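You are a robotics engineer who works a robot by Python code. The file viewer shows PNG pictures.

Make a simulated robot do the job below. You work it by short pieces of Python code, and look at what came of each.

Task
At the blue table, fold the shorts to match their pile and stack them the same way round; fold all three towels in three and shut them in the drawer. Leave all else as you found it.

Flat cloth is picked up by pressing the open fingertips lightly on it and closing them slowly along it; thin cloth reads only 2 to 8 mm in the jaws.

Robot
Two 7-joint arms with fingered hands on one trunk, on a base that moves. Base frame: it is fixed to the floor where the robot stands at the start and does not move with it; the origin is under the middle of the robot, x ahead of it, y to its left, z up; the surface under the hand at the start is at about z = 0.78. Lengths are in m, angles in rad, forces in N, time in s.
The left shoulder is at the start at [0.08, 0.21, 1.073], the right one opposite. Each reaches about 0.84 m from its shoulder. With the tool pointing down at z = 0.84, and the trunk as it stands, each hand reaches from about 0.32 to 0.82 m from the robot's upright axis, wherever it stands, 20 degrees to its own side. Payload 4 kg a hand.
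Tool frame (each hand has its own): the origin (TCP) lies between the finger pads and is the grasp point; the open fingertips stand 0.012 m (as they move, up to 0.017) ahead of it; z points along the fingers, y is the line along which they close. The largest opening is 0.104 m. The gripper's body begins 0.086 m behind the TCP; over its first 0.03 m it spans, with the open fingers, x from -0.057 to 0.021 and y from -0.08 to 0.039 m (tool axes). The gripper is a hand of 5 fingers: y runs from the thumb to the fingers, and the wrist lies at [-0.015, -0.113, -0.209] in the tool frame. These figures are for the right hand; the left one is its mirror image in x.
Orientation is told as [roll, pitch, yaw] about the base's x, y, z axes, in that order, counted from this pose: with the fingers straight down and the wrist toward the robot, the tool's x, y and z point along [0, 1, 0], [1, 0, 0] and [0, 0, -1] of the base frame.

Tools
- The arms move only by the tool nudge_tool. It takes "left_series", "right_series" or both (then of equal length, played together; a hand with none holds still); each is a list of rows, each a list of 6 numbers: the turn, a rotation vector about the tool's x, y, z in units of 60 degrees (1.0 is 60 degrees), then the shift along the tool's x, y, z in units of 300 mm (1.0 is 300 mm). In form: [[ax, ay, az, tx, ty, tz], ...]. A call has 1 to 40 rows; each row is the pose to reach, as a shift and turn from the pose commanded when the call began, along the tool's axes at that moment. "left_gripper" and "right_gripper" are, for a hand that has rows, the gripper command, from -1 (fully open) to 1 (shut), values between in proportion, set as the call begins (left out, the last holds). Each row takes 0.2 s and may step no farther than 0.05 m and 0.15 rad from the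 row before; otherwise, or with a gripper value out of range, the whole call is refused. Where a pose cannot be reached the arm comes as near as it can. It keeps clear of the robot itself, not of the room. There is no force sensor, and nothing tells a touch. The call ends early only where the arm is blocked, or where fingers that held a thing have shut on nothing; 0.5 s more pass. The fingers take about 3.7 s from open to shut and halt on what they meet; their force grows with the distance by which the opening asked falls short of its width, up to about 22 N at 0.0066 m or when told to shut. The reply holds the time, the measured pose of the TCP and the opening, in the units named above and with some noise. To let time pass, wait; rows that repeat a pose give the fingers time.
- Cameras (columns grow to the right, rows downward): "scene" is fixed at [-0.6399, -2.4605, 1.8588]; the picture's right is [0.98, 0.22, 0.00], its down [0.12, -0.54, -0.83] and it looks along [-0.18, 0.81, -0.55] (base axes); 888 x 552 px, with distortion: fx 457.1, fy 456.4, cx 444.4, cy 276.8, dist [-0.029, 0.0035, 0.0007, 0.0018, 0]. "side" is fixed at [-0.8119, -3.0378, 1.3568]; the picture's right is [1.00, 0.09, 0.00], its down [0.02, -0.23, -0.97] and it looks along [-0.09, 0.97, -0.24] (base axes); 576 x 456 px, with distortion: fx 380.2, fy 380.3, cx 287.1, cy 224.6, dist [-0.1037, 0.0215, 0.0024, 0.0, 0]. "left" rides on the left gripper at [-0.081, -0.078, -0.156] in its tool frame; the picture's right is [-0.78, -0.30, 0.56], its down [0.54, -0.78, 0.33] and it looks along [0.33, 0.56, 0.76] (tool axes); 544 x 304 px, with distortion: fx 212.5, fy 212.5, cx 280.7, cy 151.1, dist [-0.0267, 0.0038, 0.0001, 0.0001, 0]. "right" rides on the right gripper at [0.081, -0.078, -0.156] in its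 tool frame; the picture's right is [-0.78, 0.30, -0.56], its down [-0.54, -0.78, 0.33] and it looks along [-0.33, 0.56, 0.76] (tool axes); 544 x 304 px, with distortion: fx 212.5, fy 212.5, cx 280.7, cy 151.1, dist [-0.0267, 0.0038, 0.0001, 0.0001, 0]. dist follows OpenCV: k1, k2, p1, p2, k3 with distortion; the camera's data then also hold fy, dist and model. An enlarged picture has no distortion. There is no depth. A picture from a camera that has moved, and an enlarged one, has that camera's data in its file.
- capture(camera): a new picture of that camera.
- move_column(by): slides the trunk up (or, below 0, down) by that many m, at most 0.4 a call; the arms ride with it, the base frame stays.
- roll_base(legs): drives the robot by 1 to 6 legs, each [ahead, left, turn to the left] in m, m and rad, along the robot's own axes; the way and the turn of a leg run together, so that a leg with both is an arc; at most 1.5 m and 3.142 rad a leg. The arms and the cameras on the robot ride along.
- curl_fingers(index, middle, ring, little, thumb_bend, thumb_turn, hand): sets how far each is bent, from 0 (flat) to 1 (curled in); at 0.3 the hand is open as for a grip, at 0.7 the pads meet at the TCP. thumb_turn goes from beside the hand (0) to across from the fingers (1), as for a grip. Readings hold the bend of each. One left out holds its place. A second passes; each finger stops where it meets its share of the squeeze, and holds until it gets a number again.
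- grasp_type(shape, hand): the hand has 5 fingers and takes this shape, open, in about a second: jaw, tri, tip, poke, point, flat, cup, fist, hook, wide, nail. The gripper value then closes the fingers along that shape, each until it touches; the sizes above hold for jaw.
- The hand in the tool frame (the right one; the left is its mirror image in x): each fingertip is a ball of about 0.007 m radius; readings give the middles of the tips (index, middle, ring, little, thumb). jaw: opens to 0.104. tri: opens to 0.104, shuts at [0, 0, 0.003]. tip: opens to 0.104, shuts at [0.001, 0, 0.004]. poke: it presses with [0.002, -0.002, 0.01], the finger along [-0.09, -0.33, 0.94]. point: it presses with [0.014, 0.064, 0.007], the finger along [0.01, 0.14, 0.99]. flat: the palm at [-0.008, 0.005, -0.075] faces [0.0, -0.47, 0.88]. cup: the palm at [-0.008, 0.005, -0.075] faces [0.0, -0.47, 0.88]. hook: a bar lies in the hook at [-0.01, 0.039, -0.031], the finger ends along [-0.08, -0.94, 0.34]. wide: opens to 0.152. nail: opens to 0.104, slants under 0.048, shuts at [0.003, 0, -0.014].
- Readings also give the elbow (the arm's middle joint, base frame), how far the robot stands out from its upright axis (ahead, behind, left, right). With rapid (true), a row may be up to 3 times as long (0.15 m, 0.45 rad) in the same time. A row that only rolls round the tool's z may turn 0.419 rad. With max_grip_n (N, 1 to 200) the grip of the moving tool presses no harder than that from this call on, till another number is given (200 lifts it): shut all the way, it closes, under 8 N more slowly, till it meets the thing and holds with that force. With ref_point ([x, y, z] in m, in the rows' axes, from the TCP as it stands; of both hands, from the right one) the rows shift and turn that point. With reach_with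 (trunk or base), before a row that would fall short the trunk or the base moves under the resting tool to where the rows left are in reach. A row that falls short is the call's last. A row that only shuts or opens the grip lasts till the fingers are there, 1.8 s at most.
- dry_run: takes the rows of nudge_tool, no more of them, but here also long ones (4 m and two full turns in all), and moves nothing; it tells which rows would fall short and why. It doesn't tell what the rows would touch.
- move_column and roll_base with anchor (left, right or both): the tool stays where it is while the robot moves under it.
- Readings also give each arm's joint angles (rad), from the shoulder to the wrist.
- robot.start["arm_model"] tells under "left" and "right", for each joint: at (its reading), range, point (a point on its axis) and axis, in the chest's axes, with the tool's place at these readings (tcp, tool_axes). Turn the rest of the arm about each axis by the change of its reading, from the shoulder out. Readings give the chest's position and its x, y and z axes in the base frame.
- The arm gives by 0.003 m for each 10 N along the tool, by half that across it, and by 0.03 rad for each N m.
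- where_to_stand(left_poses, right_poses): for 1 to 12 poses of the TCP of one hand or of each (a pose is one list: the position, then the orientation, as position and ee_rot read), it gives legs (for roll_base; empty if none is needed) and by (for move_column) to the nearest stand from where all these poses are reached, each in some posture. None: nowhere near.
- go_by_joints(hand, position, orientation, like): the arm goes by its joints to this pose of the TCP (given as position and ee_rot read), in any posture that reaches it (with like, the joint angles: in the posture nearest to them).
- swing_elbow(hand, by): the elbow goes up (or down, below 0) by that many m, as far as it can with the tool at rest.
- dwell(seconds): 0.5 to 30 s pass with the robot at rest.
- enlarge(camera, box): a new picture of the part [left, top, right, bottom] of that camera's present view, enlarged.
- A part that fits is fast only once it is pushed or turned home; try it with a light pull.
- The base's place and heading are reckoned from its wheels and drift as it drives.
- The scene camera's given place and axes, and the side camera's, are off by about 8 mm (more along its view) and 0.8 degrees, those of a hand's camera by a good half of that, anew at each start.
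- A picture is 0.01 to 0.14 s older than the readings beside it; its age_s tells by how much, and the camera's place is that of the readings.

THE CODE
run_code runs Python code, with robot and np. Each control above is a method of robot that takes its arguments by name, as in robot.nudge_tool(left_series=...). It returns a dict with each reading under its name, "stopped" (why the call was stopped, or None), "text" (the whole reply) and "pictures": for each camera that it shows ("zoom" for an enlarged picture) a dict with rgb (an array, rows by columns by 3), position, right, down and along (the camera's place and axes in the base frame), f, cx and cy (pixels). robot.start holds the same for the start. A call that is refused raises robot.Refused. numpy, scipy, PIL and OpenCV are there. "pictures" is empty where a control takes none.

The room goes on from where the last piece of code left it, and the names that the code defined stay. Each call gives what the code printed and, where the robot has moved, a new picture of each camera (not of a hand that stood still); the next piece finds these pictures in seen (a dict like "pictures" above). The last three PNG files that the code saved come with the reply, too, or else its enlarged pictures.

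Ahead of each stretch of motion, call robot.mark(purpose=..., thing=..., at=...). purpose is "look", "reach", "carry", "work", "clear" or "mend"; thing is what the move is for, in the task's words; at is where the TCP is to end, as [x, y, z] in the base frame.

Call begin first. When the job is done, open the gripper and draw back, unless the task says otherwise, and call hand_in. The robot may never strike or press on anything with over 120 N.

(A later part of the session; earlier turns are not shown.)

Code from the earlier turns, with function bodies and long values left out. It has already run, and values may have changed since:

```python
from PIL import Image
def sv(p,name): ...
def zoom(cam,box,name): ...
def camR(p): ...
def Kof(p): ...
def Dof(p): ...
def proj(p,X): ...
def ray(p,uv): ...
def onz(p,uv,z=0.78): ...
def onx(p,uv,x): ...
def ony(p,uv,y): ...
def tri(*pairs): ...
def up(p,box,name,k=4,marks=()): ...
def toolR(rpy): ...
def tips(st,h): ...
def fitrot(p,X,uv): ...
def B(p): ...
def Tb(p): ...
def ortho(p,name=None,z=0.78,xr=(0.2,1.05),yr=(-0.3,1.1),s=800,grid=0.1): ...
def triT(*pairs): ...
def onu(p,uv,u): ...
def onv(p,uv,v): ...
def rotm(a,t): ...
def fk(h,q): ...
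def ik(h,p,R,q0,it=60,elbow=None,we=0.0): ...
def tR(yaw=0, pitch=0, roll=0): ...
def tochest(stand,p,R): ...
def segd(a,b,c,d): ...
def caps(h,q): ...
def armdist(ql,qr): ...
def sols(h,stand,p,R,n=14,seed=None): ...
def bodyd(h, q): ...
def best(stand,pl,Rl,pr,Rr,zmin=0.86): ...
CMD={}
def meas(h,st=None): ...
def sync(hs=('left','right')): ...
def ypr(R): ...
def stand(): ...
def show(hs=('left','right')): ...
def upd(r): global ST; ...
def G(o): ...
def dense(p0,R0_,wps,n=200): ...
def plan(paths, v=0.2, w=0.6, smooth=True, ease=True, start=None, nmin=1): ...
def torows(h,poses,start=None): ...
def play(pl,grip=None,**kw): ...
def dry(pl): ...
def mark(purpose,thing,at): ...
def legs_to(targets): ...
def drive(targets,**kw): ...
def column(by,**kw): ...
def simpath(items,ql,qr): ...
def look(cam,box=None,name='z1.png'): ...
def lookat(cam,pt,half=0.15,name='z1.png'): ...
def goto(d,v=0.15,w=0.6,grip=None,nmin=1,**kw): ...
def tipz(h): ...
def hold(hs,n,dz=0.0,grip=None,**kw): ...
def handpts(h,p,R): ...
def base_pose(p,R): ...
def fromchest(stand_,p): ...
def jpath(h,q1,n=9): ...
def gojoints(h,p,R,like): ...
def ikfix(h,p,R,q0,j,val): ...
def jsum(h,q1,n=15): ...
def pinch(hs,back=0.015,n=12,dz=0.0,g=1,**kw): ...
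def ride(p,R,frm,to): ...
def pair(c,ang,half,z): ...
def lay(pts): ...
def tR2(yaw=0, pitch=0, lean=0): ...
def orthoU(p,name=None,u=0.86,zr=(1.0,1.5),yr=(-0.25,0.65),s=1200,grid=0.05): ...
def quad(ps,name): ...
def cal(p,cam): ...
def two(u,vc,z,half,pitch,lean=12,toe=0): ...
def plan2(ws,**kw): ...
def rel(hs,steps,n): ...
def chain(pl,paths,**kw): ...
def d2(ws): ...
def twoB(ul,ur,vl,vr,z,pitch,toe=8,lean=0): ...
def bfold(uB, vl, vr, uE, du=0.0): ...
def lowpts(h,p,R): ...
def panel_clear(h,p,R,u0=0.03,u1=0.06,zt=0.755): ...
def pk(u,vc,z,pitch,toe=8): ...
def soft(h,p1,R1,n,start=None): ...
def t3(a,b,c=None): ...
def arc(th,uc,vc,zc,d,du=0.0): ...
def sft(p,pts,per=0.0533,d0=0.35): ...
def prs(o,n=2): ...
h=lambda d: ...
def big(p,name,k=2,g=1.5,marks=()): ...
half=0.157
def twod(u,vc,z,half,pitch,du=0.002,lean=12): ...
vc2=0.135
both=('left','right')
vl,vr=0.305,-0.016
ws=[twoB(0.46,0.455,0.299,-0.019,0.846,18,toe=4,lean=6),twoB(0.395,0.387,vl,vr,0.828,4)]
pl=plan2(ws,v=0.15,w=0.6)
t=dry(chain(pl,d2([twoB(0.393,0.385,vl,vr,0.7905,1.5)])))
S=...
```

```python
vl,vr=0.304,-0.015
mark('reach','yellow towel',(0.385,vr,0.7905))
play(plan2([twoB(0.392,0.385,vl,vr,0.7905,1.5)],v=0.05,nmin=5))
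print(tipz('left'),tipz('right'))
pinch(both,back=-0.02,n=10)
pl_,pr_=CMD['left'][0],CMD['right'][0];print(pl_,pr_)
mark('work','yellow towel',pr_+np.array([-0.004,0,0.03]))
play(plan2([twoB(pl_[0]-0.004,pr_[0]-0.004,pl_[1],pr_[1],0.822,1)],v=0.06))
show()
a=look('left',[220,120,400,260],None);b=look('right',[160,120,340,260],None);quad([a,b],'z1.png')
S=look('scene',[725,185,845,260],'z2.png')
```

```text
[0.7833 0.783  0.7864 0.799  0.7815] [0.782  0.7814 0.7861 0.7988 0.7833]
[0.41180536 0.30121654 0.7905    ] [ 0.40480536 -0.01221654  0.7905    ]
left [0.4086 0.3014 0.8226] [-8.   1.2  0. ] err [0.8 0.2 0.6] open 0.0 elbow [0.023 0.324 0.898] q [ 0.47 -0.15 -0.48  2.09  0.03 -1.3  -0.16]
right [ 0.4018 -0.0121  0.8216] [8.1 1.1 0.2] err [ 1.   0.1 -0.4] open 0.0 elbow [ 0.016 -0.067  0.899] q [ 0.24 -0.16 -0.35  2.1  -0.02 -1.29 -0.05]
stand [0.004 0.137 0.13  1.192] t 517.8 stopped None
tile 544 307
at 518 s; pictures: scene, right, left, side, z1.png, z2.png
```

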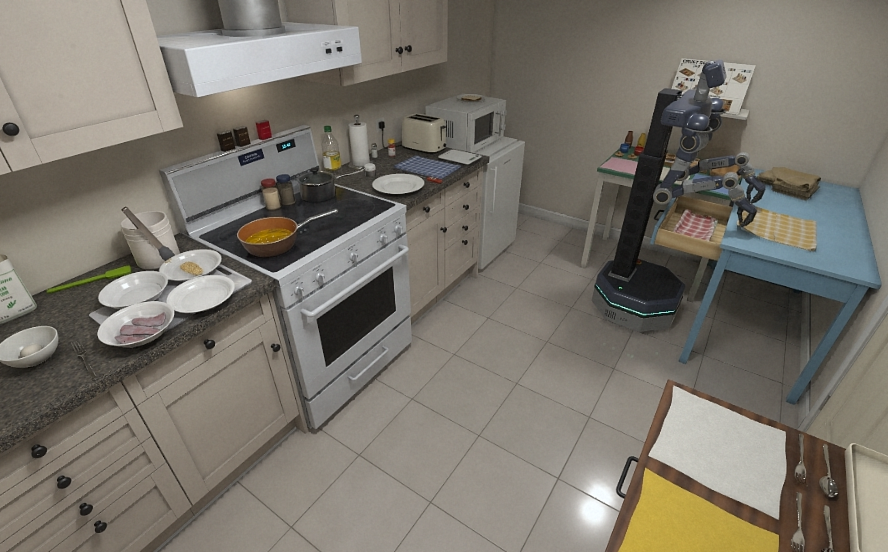

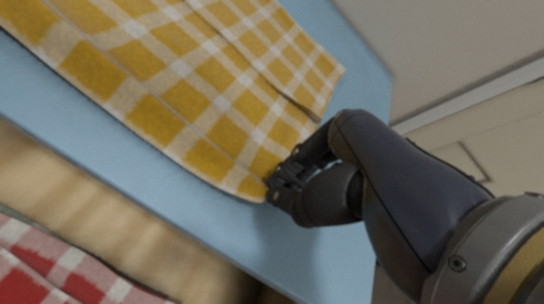

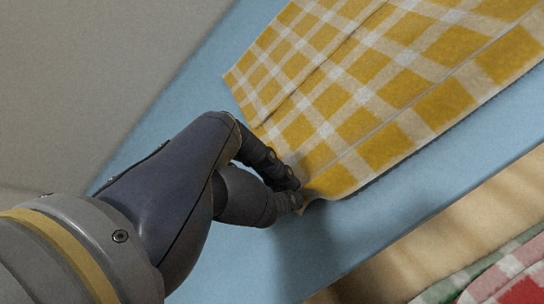

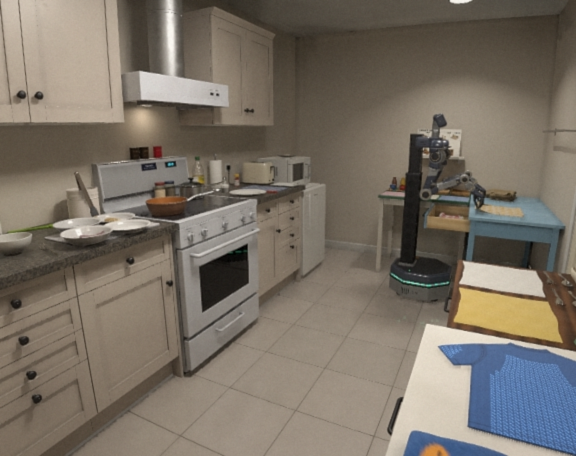

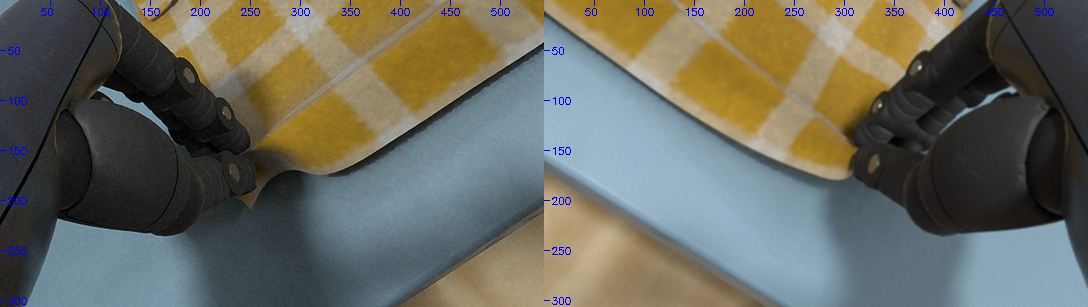

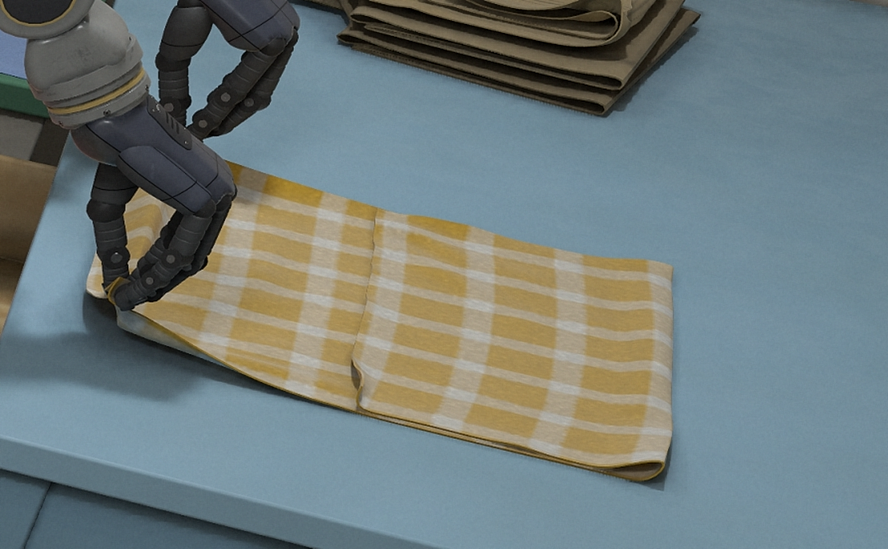

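```python
S=look('scene',[725,185,845,260],None);ortho(S,'z1.png',z=0.785,xr=(0.3,0.85),yr=(-0.15,0.42),s=1400,grid=0.05)
a=look('left',[265,165,345,225],None);big(a,'z2.png',g=2.0)
S2=look('scene',[728,195,768,232],'z3.png')
```

```text
at 518 s; pictures: z1.png, z2.png, z3.png
```

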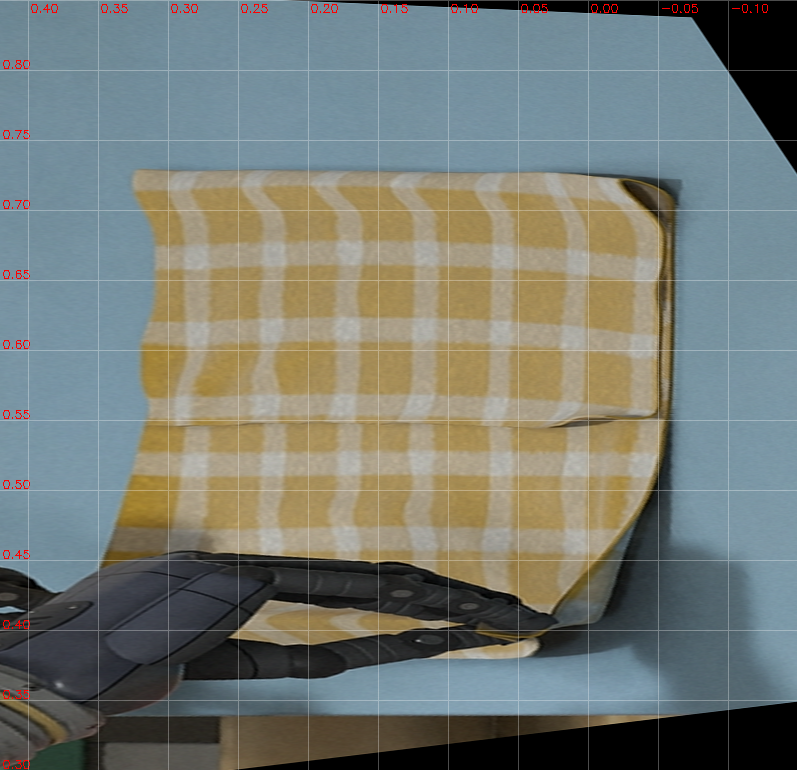

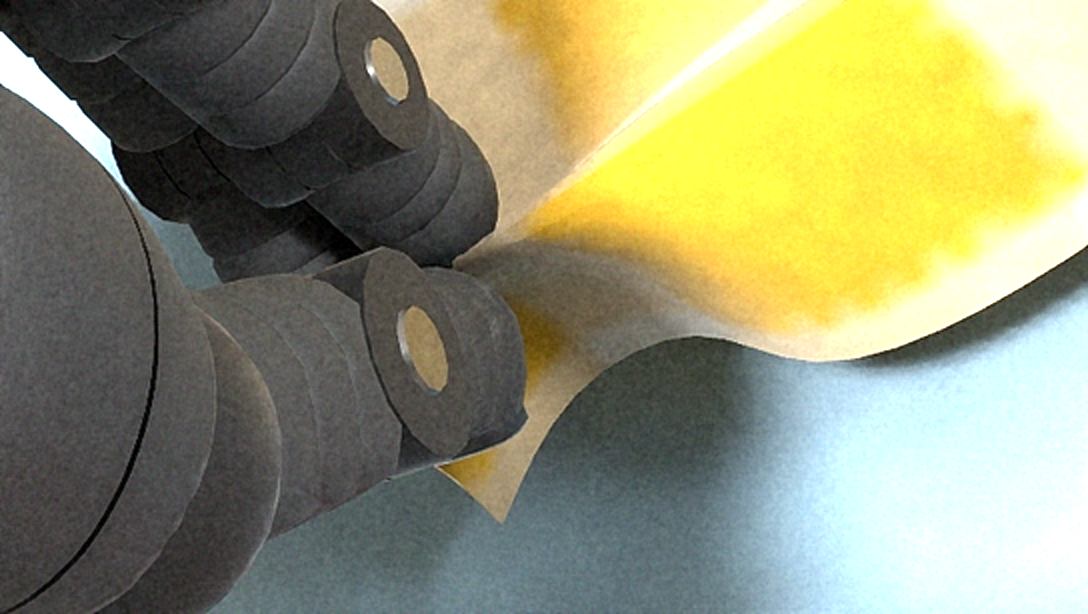

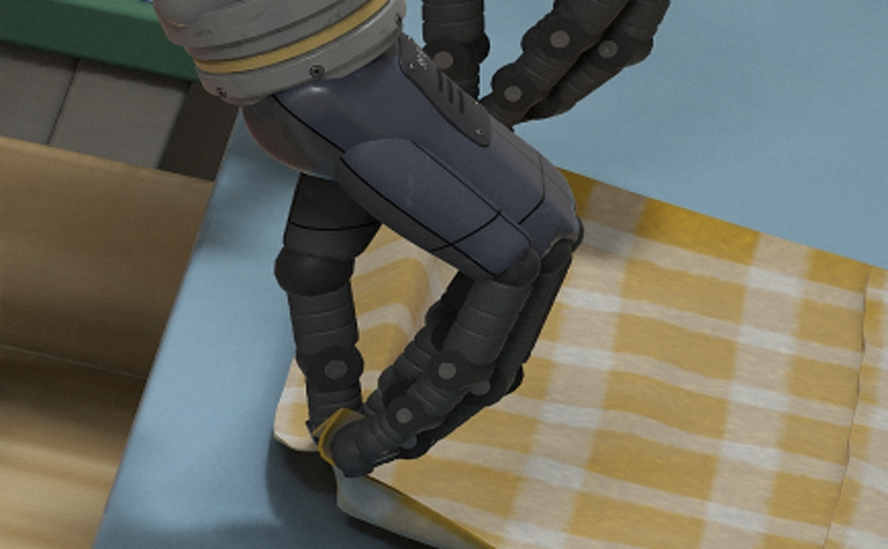

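```python
vl,vr=0.302,-0.013
ws=[twoB(0.418,0.414,vl,vr,0.856,1),twoB(0.468,0.468,vl,vr,0.90,0),twoB(0.528,0.531,vl,vr,0.914,0),twoB(0.587,0.592,vl,vr,0.898,-3),twoB(0.648,0.655,vl,vr,0.840,-8),twoB(0.678,0.686,vl,vr,0.808,-11)]
pl=plan2(ws,v=0.13,w=0.5);t=dry(pl);print(len(pl['left']),t[:400])
if t.startswith('every'):
    mark('work','yellow towel',(0.686,vr,0.808))
    play(pl);show()
    S=look('scene',[745,185,845,260],'z1.png');ortho(S,'z3.png',z=0.79,xr=(0.45,0.85),yr=(-0.15,0.42),s=1400,grid=0.05)
    D=look('side',[485,185,530,220],'z2.png')
```

```text
15 every row is in reach
left fingertips at the last pose, as now bent (base frame): [[0.74, 0.026, 0.804], [0.746, 0.038, 0.803], [0.756, 0.057, 0.808], [0.766, 0.067, 0.82], [0.731, 0.036, 0.806]]
right fingertips at the last pose, as now bent (base frame): [[0.641, -0.259, 0.802], [0.632, -0.272, 0.803], [0.628, -0.291, 0.808], [0.629, -0.306, 0.819], [0.63, -0.261, 0.807]]
left [0.6788 0.302  0.8081] [ -8.1 -11.1   0. ] err [ 0.8 -0.   0.1] open 0.0 elbow [0.313 0.381 1.004] q [ 0.12  0.96 -0.44  0.72  0.35 -1.16  0.02]
right [ 0.6869 -0.0124  0.8082] [  8.3 -10.9   0.1] err [0.9 0.6 0.2] open 0.0 elbow [ 0.32  -0.091  1.009] q [ 0.04  0.98 -0.33  0.65  0.26 -1.14  0.02]
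stand [0.004 0.137 0.13  1.192] t 521.7 stopped None
at 523 s; pictures: scene, right, left, side, z1.png, z3.png, z2.png
```

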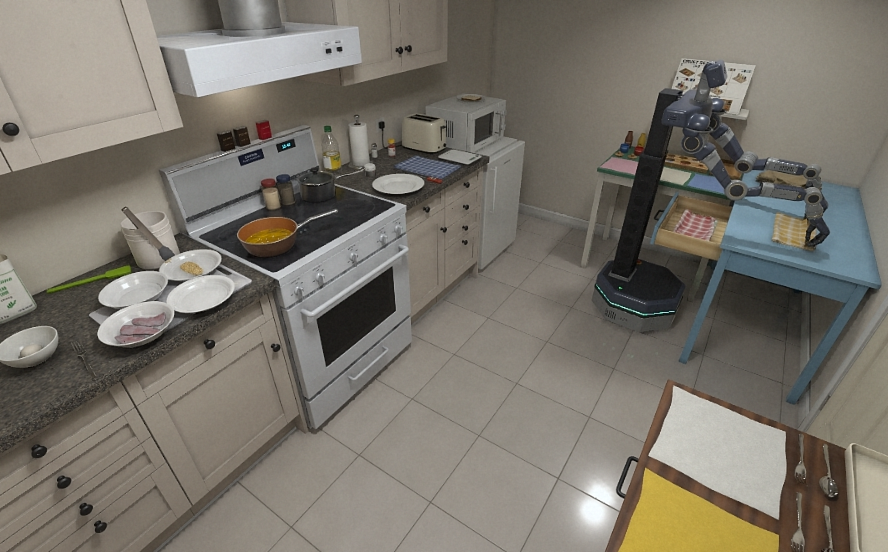

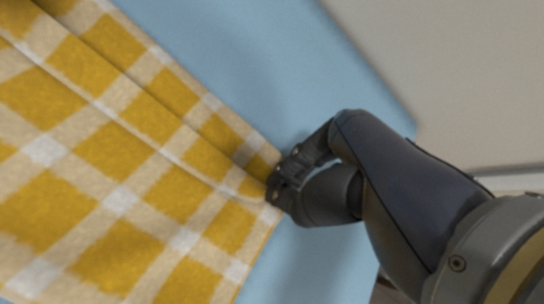

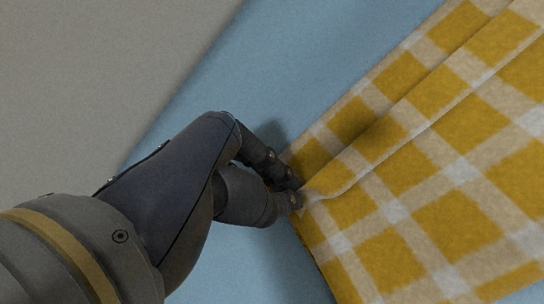

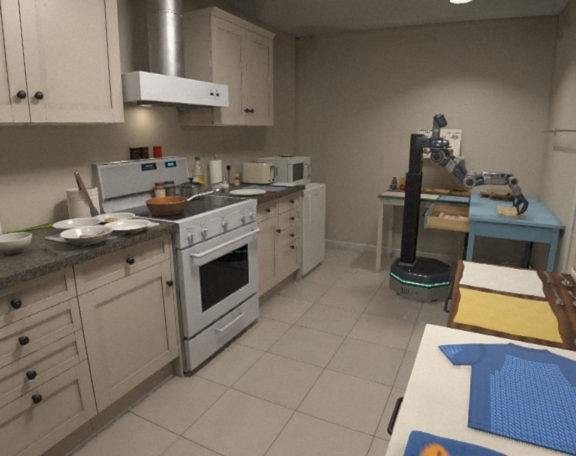

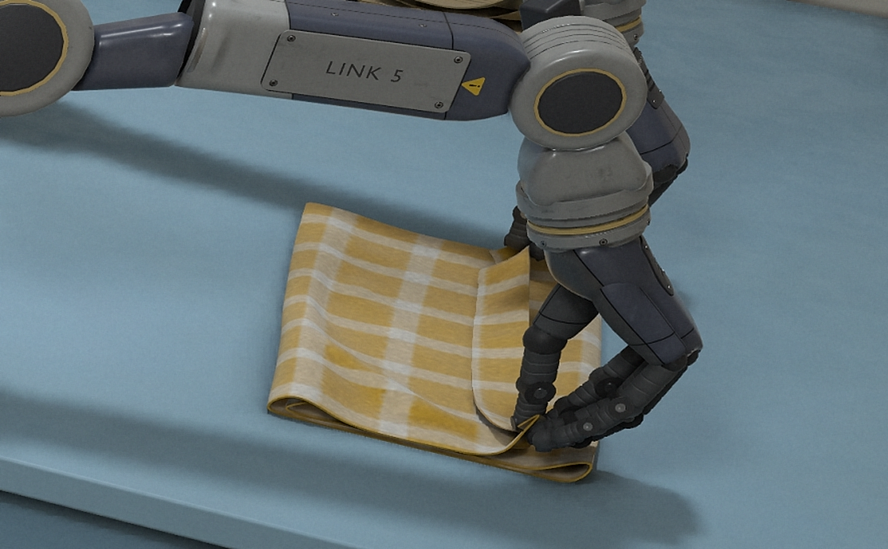

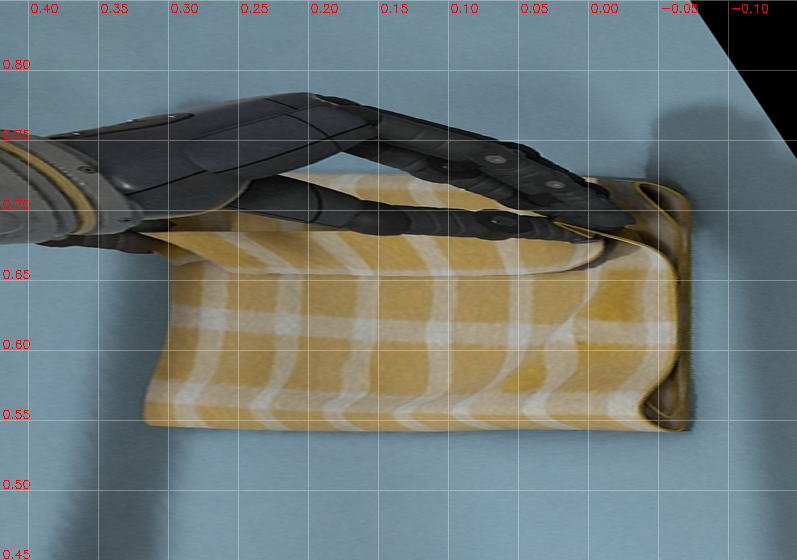

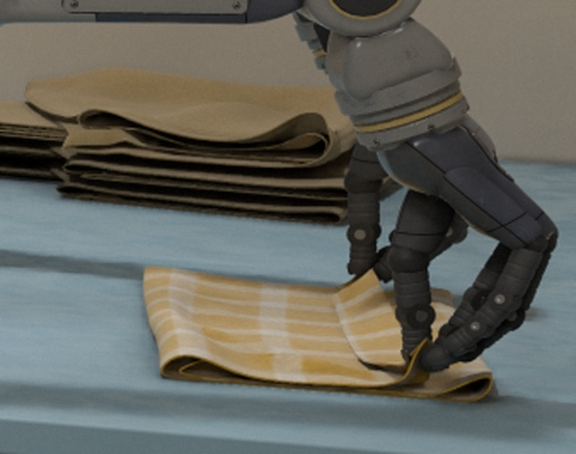

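```python
mark('clear','yellow towel',(0.66,vr,0.865))
pl=plan2([twoB(0.688,0.695,vl,vr,0.809,-5)],v=0.02,w=0.15,nmin=5)
pl=chain(pl,d2([twoB(0.706,0.712,vl,vr,0.822,3),twoB(0.695,0.70,vl,vr,0.852,7),twoB(0.64,0.64,0.298,-0.009,0.865,8)]),v=0.1,w=0.5)
t=dry(pl);print(len(pl['left']),t[:200])
if t.startswith('every'):
    play(pl,grip={h_:G(0.04) for h_ in both});show()
    S=look('scene',[745,185,845,260],'z1.png');ortho(S,'z3.png',z=0.79,xr=(0.45,0.85),yr=(-0.15,0.42),s=1400,grid=0.05)
    D=look('side',[485,185,530,220],'z2.png')
```

```text
13 every row is in reach
left fingertips at the last pose, as now bent (base frame): [[0.704, 0.035, 0.861], [0.71, 0.048, 0.86], [0.719, 0.067, 0.865], [0.726, 0.08, 0.877], [0.696, 0.046, 0.86]]
right 
left [0.641  0.2986 0.8657] [-7.9  8.2  0.1] err [1.  0.6 0.7] open 0.0399 elbow [0.232 0.397 0.937] q [ 0.28  0.62 -0.47  1.37  0.22 -1.13  0.08]
right [ 0.6409 -0.0086  0.865 ] [7.8 8.  0. ] err [ 0.9  0.4 -0. ] open 0.0407 elbow [ 0.233 -0.105  0.934] q [ 0.14  0.6  -0.34  1.37  0.14 -1.14  0.08]
stand [0.004 0.137 0.13  1.192] t 526.4 stopped None
at 526 s; pictures: scene, right, left, side, z1.png, z3.png, z2.png
```

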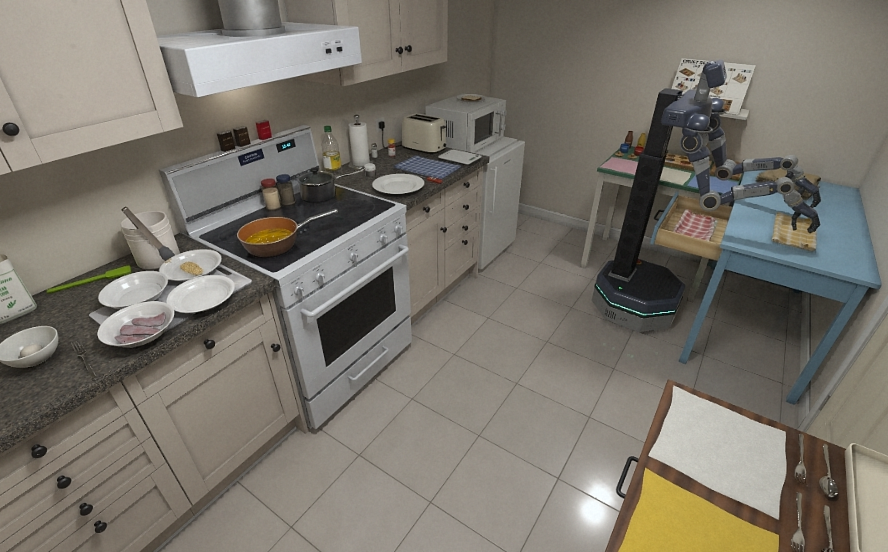

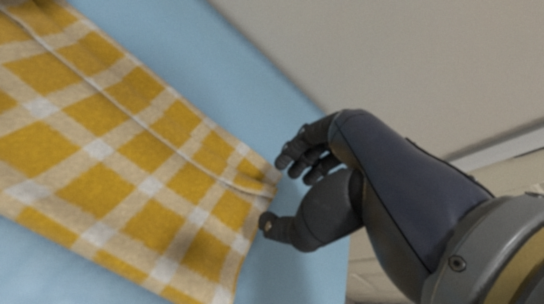

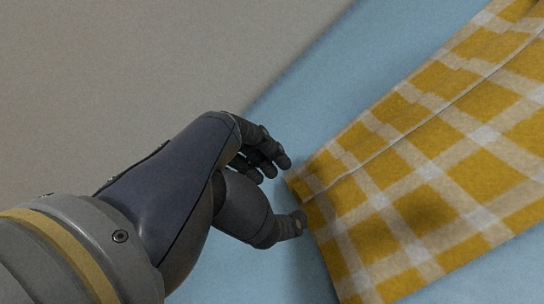

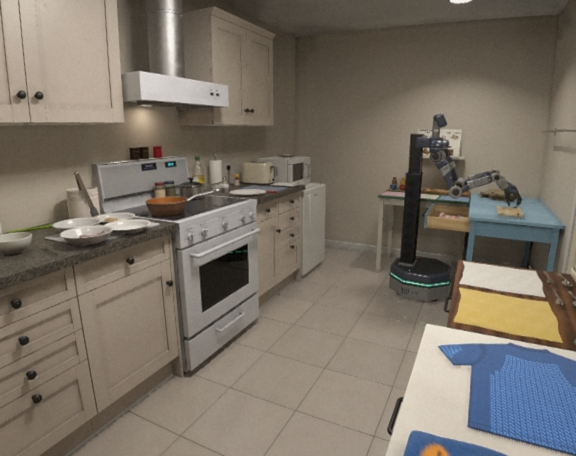

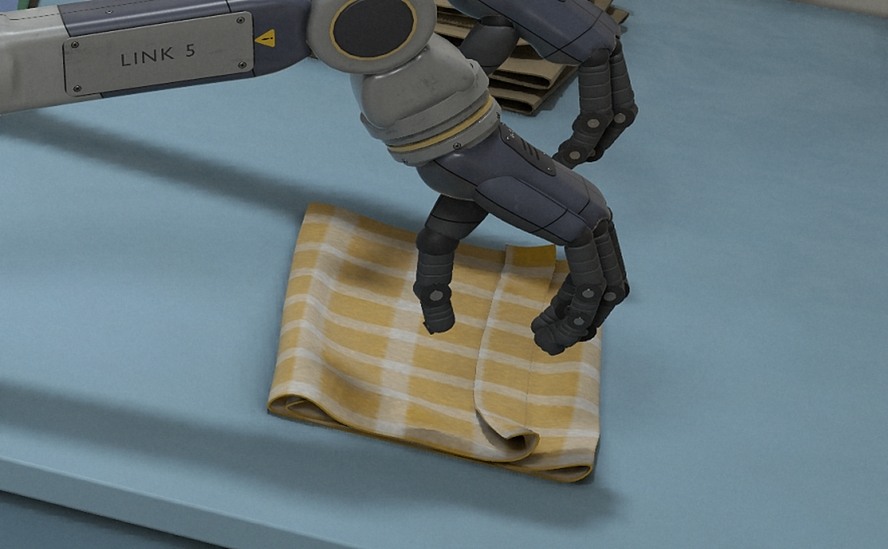

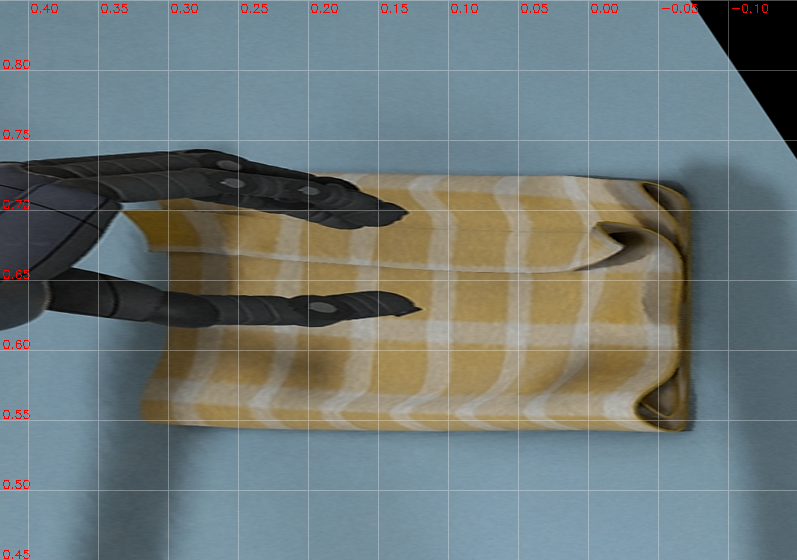

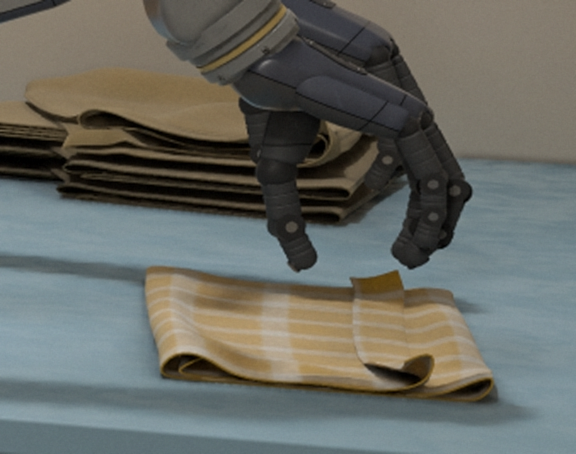

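```python
vl,vr=0.282,-0.018
pl=plan2([twoB(0.59,0.59,0.288,-0.015,0.856,6),twoB(0.565,0.564,vl,vr,0.832,4)],v=0.1,w=0.5)
t=dry(pl);print(len(pl['left']),t[:100])
mark('reach','yellow towel',(0.564,vr,0.792))
play(pl,grip={h_:G(0.056) for h_ in both});show()
a=look('left',None,None);b=look('right',None,None)
i1=ortho(a,None,z=0.79,xr=(0.47,0.77),yr=(0.10,0.40),s=1800,grid=0.05);i2=ortho(b,None,z=0.79,xr=(0.47,0.77),yr=(-0.13,0.17),s=1800,grid=0.05)
Image.fromarray(np.hstack([i1,i2])).save('z1.png')
```

```text
6 every row is in reach
left fingertips at the last pose, as now bent (base frame): [[0.651, 0.037, 0.
left [0.5656 0.2823 0.8319] [-7.8  4.1 -0.2] err [ 0.6  0.3 -0.1] open 0.0551 elbow [0.174 0.383 0.909] q [ 0.3   0.4  -0.5   1.59  0.13 -1.22  0.1 ]
right [ 0.5647 -0.0178  0.8314] [ 8.1  4.1 -0.1] err [ 0.7  0.2 -0.6] open 0.0543 elbow [ 0.17  -0.101  0.906] q [ 0.2   0.37 -0.35  1.6   0.11 -1.22  0.03]
stand [0.004 0.137 0.13  1.192] t 527.9 stopped None
at 528 s; pictures: scene, right, left, side, z1.png
```

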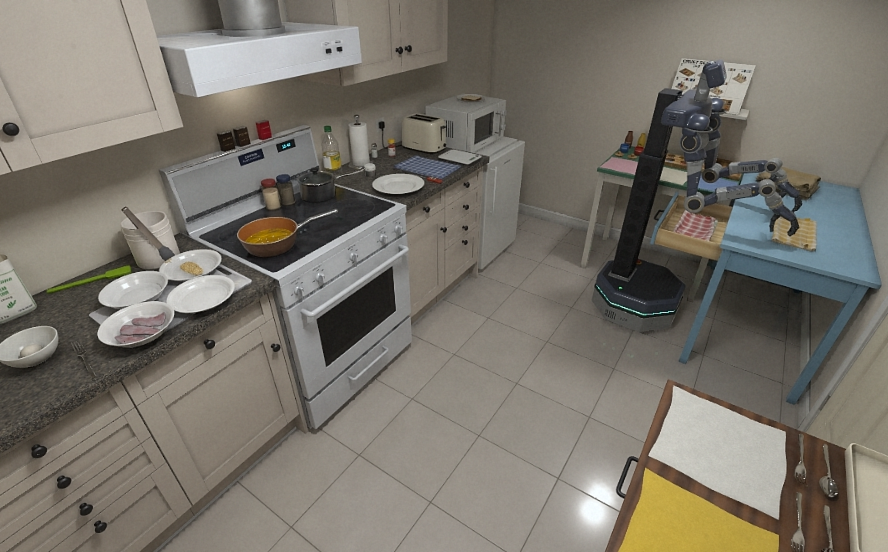

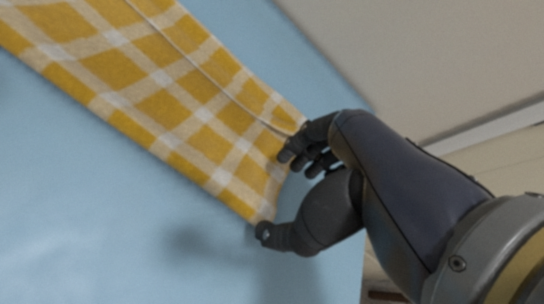

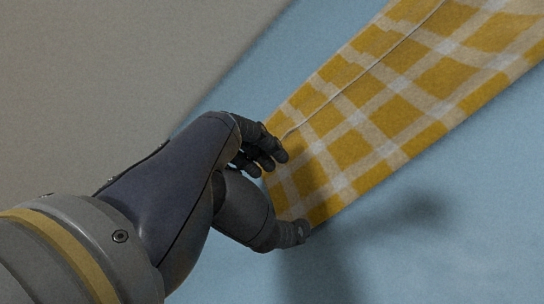

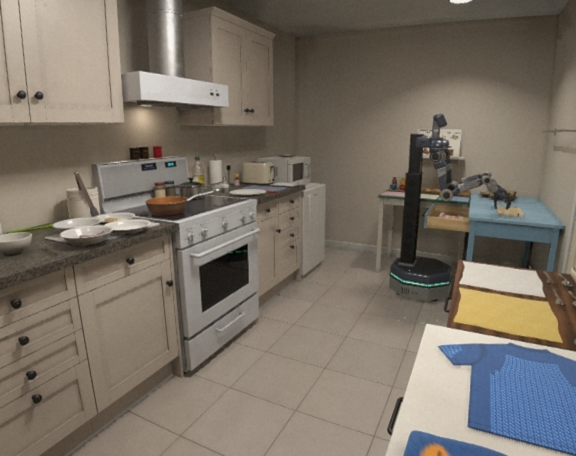

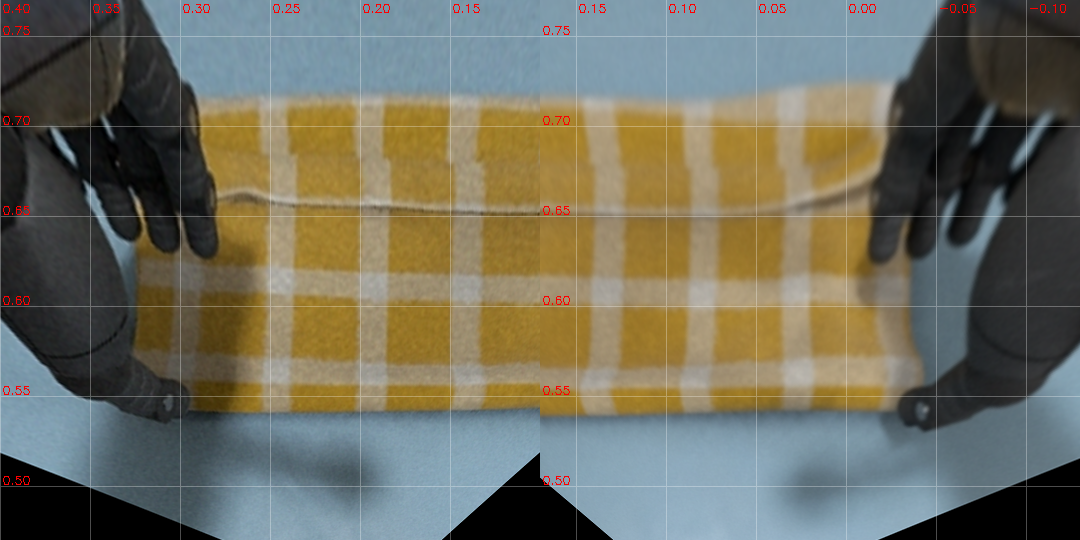

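```python
vl,vr=0.290,-0.002
mark('reach','yellow towel',(0.563,vr,0.792))
play(plan2([twoB(0.562,0.562,0.289,-0.003,0.812,3),twoB(0.562,0.562,vl,vr,0.792,3)],v=0.05,nmin=5))
print(tipz('left'),tipz('right'))
pinch(both,back=-0.02,n=12)
pl_,pr_=CMD['left'][0],CMD['right'][0];print(pl_,pr_)
hw=(pl_[1]-pr_[1])/2+0.001;vcp=(pl_[1]+pr_[1])/2;print(hw,vcp)
mark('carry','yellow towel',(0.585,vcp-hw,0.862))
play(plan2([pk(0.585,vcp,0.862,7)],v=0.07))
show()
a=look('left',None,None);b=look('right',None,None);quad([a,b],'z1.png')
S=look('scene',[760,200,830,255],'z2.png');D=look('side',[488,190,528,220],'z3.png')
```

```text
[0.7851 0.7847 0.7876 0.8008 0.7816] [0.785  0.7838 0.7881 0.8012 0.7817]
[0.58180536 0.28721654 0.792     ] [5.81805361e-01 7.83462019e-04 7.92000000e-01]
0.1442165379807987 0.14400000000000002
left [0.5858 0.2878 0.8626] [-7.9  6.8 -0.1] err [ 0.8 -0.4  0.6] open 0.0 elbow [0.192 0.391 0.917] q [ 0.31  0.47 -0.5   1.59  0.17 -1.23  0.1 ]
right [ 5.857e-01 -1.000e-04  8.624e-01] [ 8.2  7.  -0.2] err [0.7 0.1 0.4] open 0.0 elbow [ 0.193 -0.103  0.914] q [ 0.18  0.45 -0.38  1.59  0.1  -1.24  0.1 ]
stand [0.004 0.137 0.13  1.192] t 534.6 stopped None
tile 544 304
at 536 s; pictures: scene, right, left, side, z1.png, z2.png, z3.png
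```

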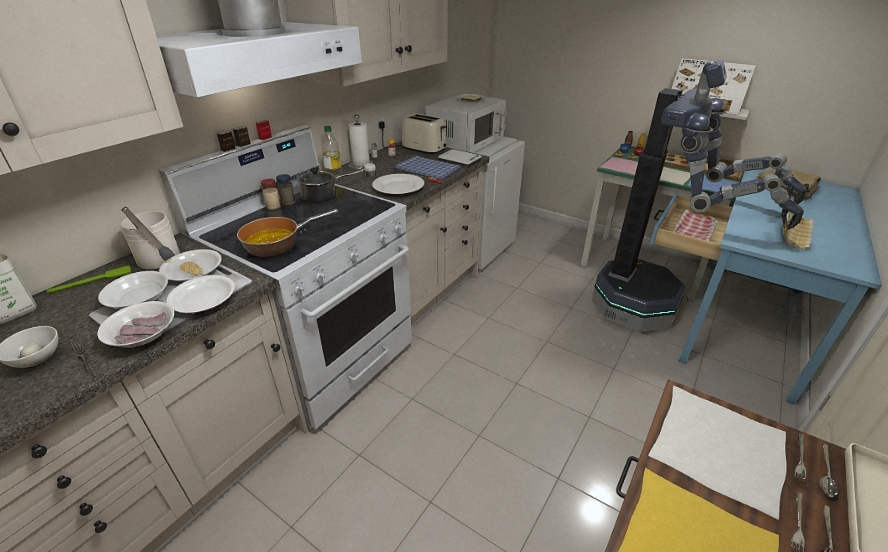

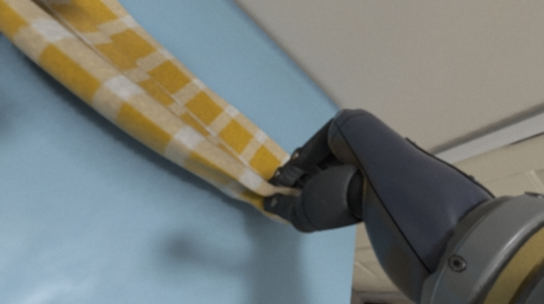

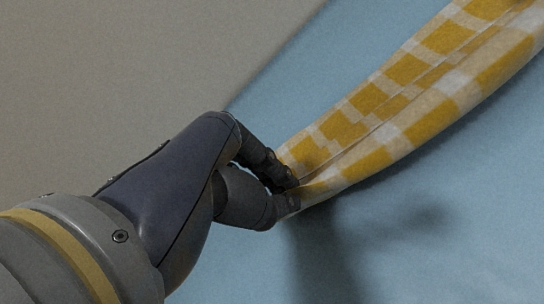

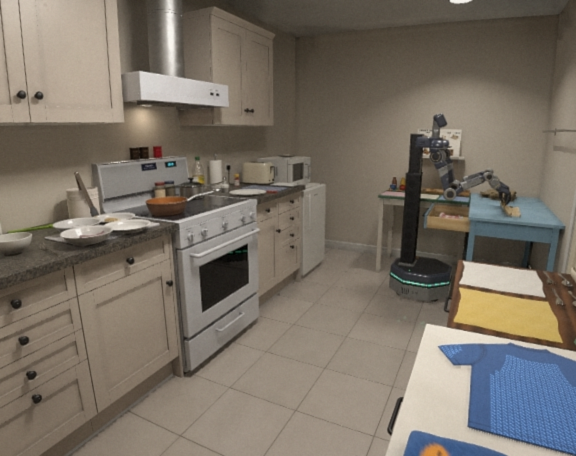

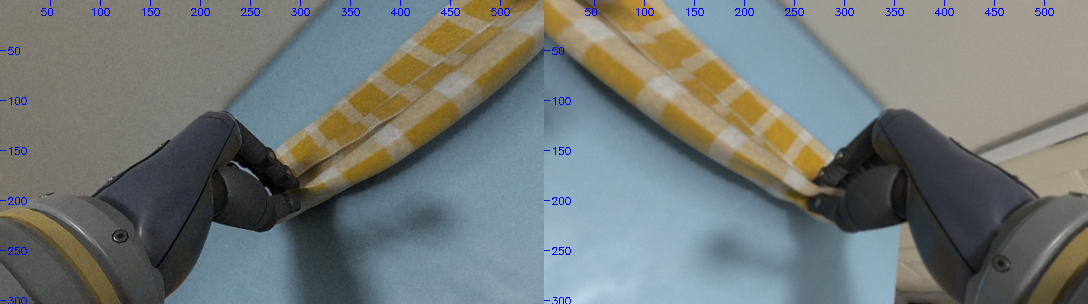

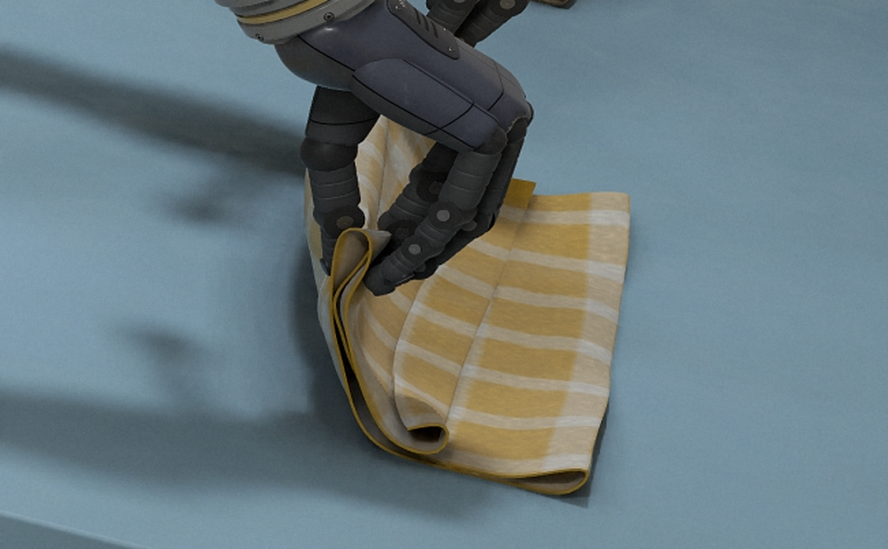

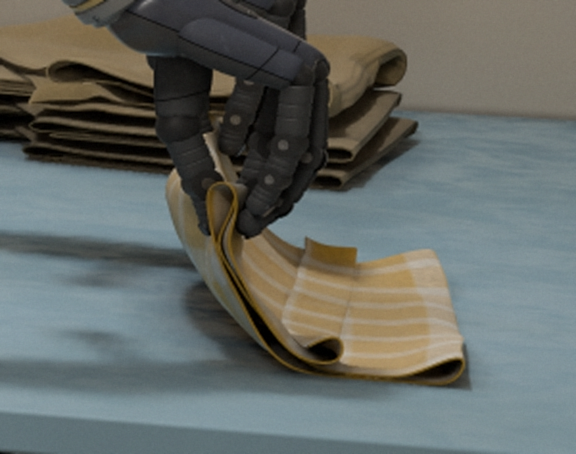

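```python
pl=plan2([pk(0.60,vcp,0.92,12),pk(0.585,vcp,0.965,16),pk(0.545,vcp,0.972,16)],v=0.12)
t=dry(pl);print(len(pl['left']),t[:100])
mark('carry','yellow towel',(0.545,vcp-hw,0.972))
play(pl);show()
a=look('left',None,None);b=look('right',None,None);quad([a,b],'z1.png')
S=look('scene',[750,175,830,250],'z2.png');D=look('side',[482,172,528,215],'z3.png')
```

```text
8 every row is in reach
left fingertips at the last pose, as now bent (base frame): [[0.614, 0.061, 0.
left [0.546  0.2884 0.9719] [-7.9 16.2  0. ] err [ 1.   0.2 -0.1] open 0.0 elbow [0.192 0.392 0.917] q [ 0.33  0.47 -0.47  1.95  0.16 -1.43  0.12]
right [0.5458 0.     0.972 ] [ 8.1 16.  -0. ] err [ 0.8  0.2 -0. ] open 0.0 elbow [ 0.196 -0.104  0.915] q [ 0.18  0.46 -0.36  1.95  0.09 -1.45  0.12]
stand [0.004 0.137 0.13  1.192] t 538.5 stopped None
tile 544 304
at 540 s; pictures: scene, right, left, side, z1.png, z2.png, z3.png
```

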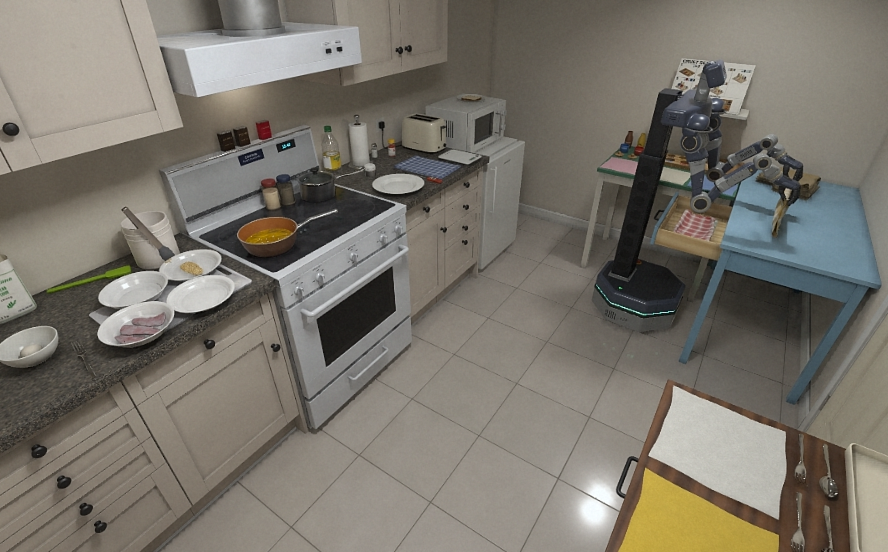

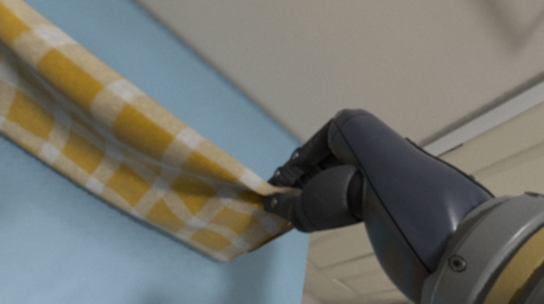

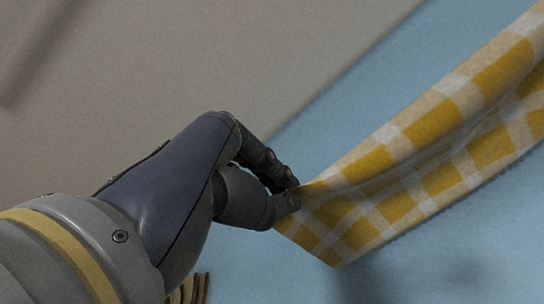

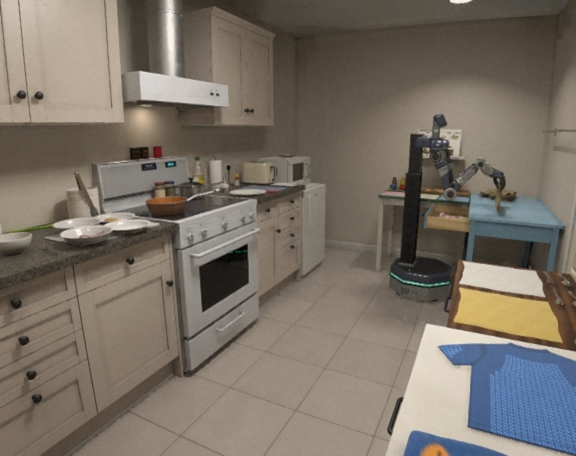

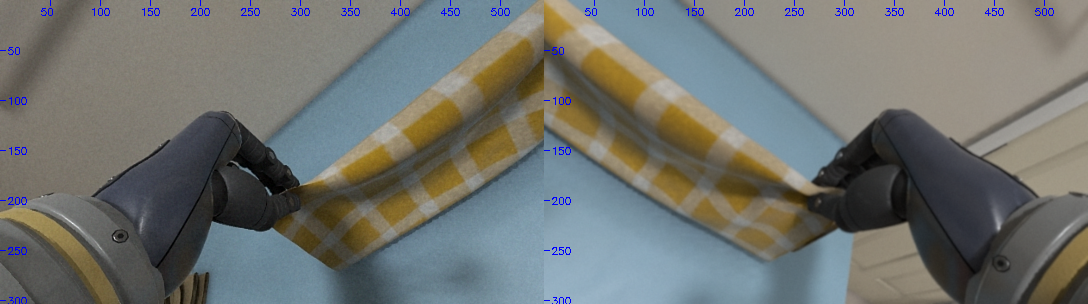

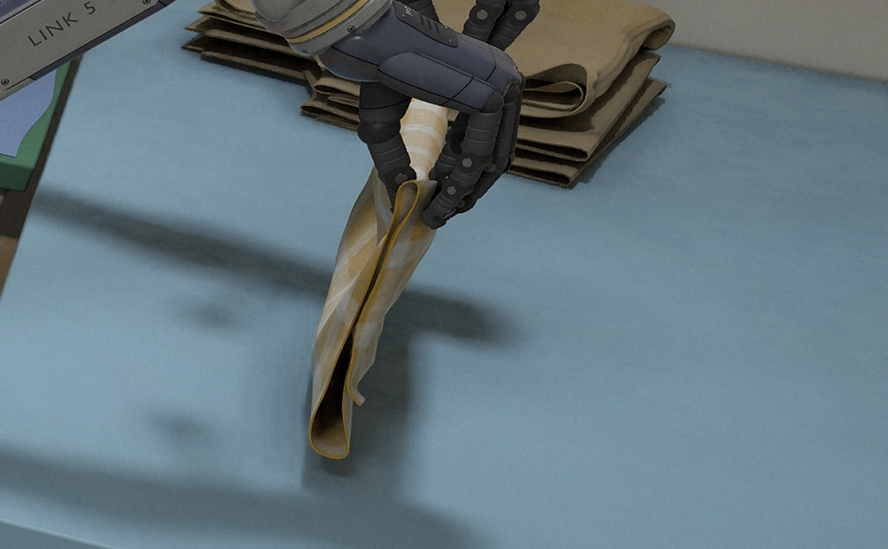

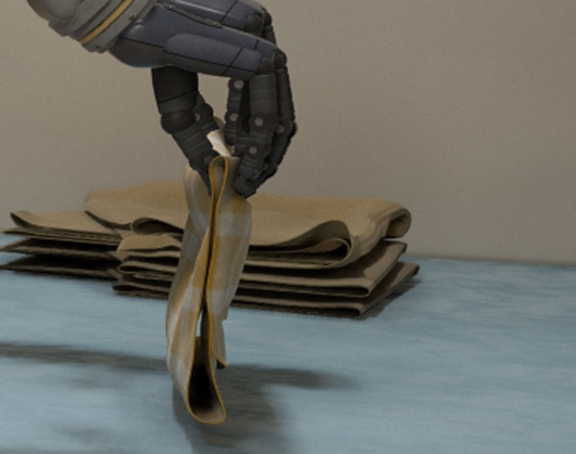

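```python
mark('carry','yellow towel',(0.332,0.135-hw,0.972))
drive([(-0.21,0.128,0)]);show()
S=look('scene',[660,175,760,255],'z1.png');ortho(S,'z2.png',z=0.675,xr=(0.0,0.4),yr=(-0.15,0.42),s=1400,grid=0.05)
D=look('side',[425,170,485,230],'z3.png')
```

```text
left [0.3391 0.2813 0.972 ] [-7.7 16.1 -0.1] err [0. 0. 0.] open 0.0 elbow [-0.015  0.383  0.917] q [ 0.33  0.47 -0.47  1.95  0.16 -1.44  0.12]
right [ 0.3402 -0.007   0.9718] [ 8.3 15.9  0. ] err [0. 0. 0.] open 0.0 elbow [-0.01  -0.112  0.915] q [ 0.18  0.46 -0.36  1.95  0.09 -1.45  0.12]
stand [-0.204  0.125  0.13   1.192] t 542.8 stopped None
at 544 s; pictures: scene, right, left, side, z1.png, z2.png, z3.png
```

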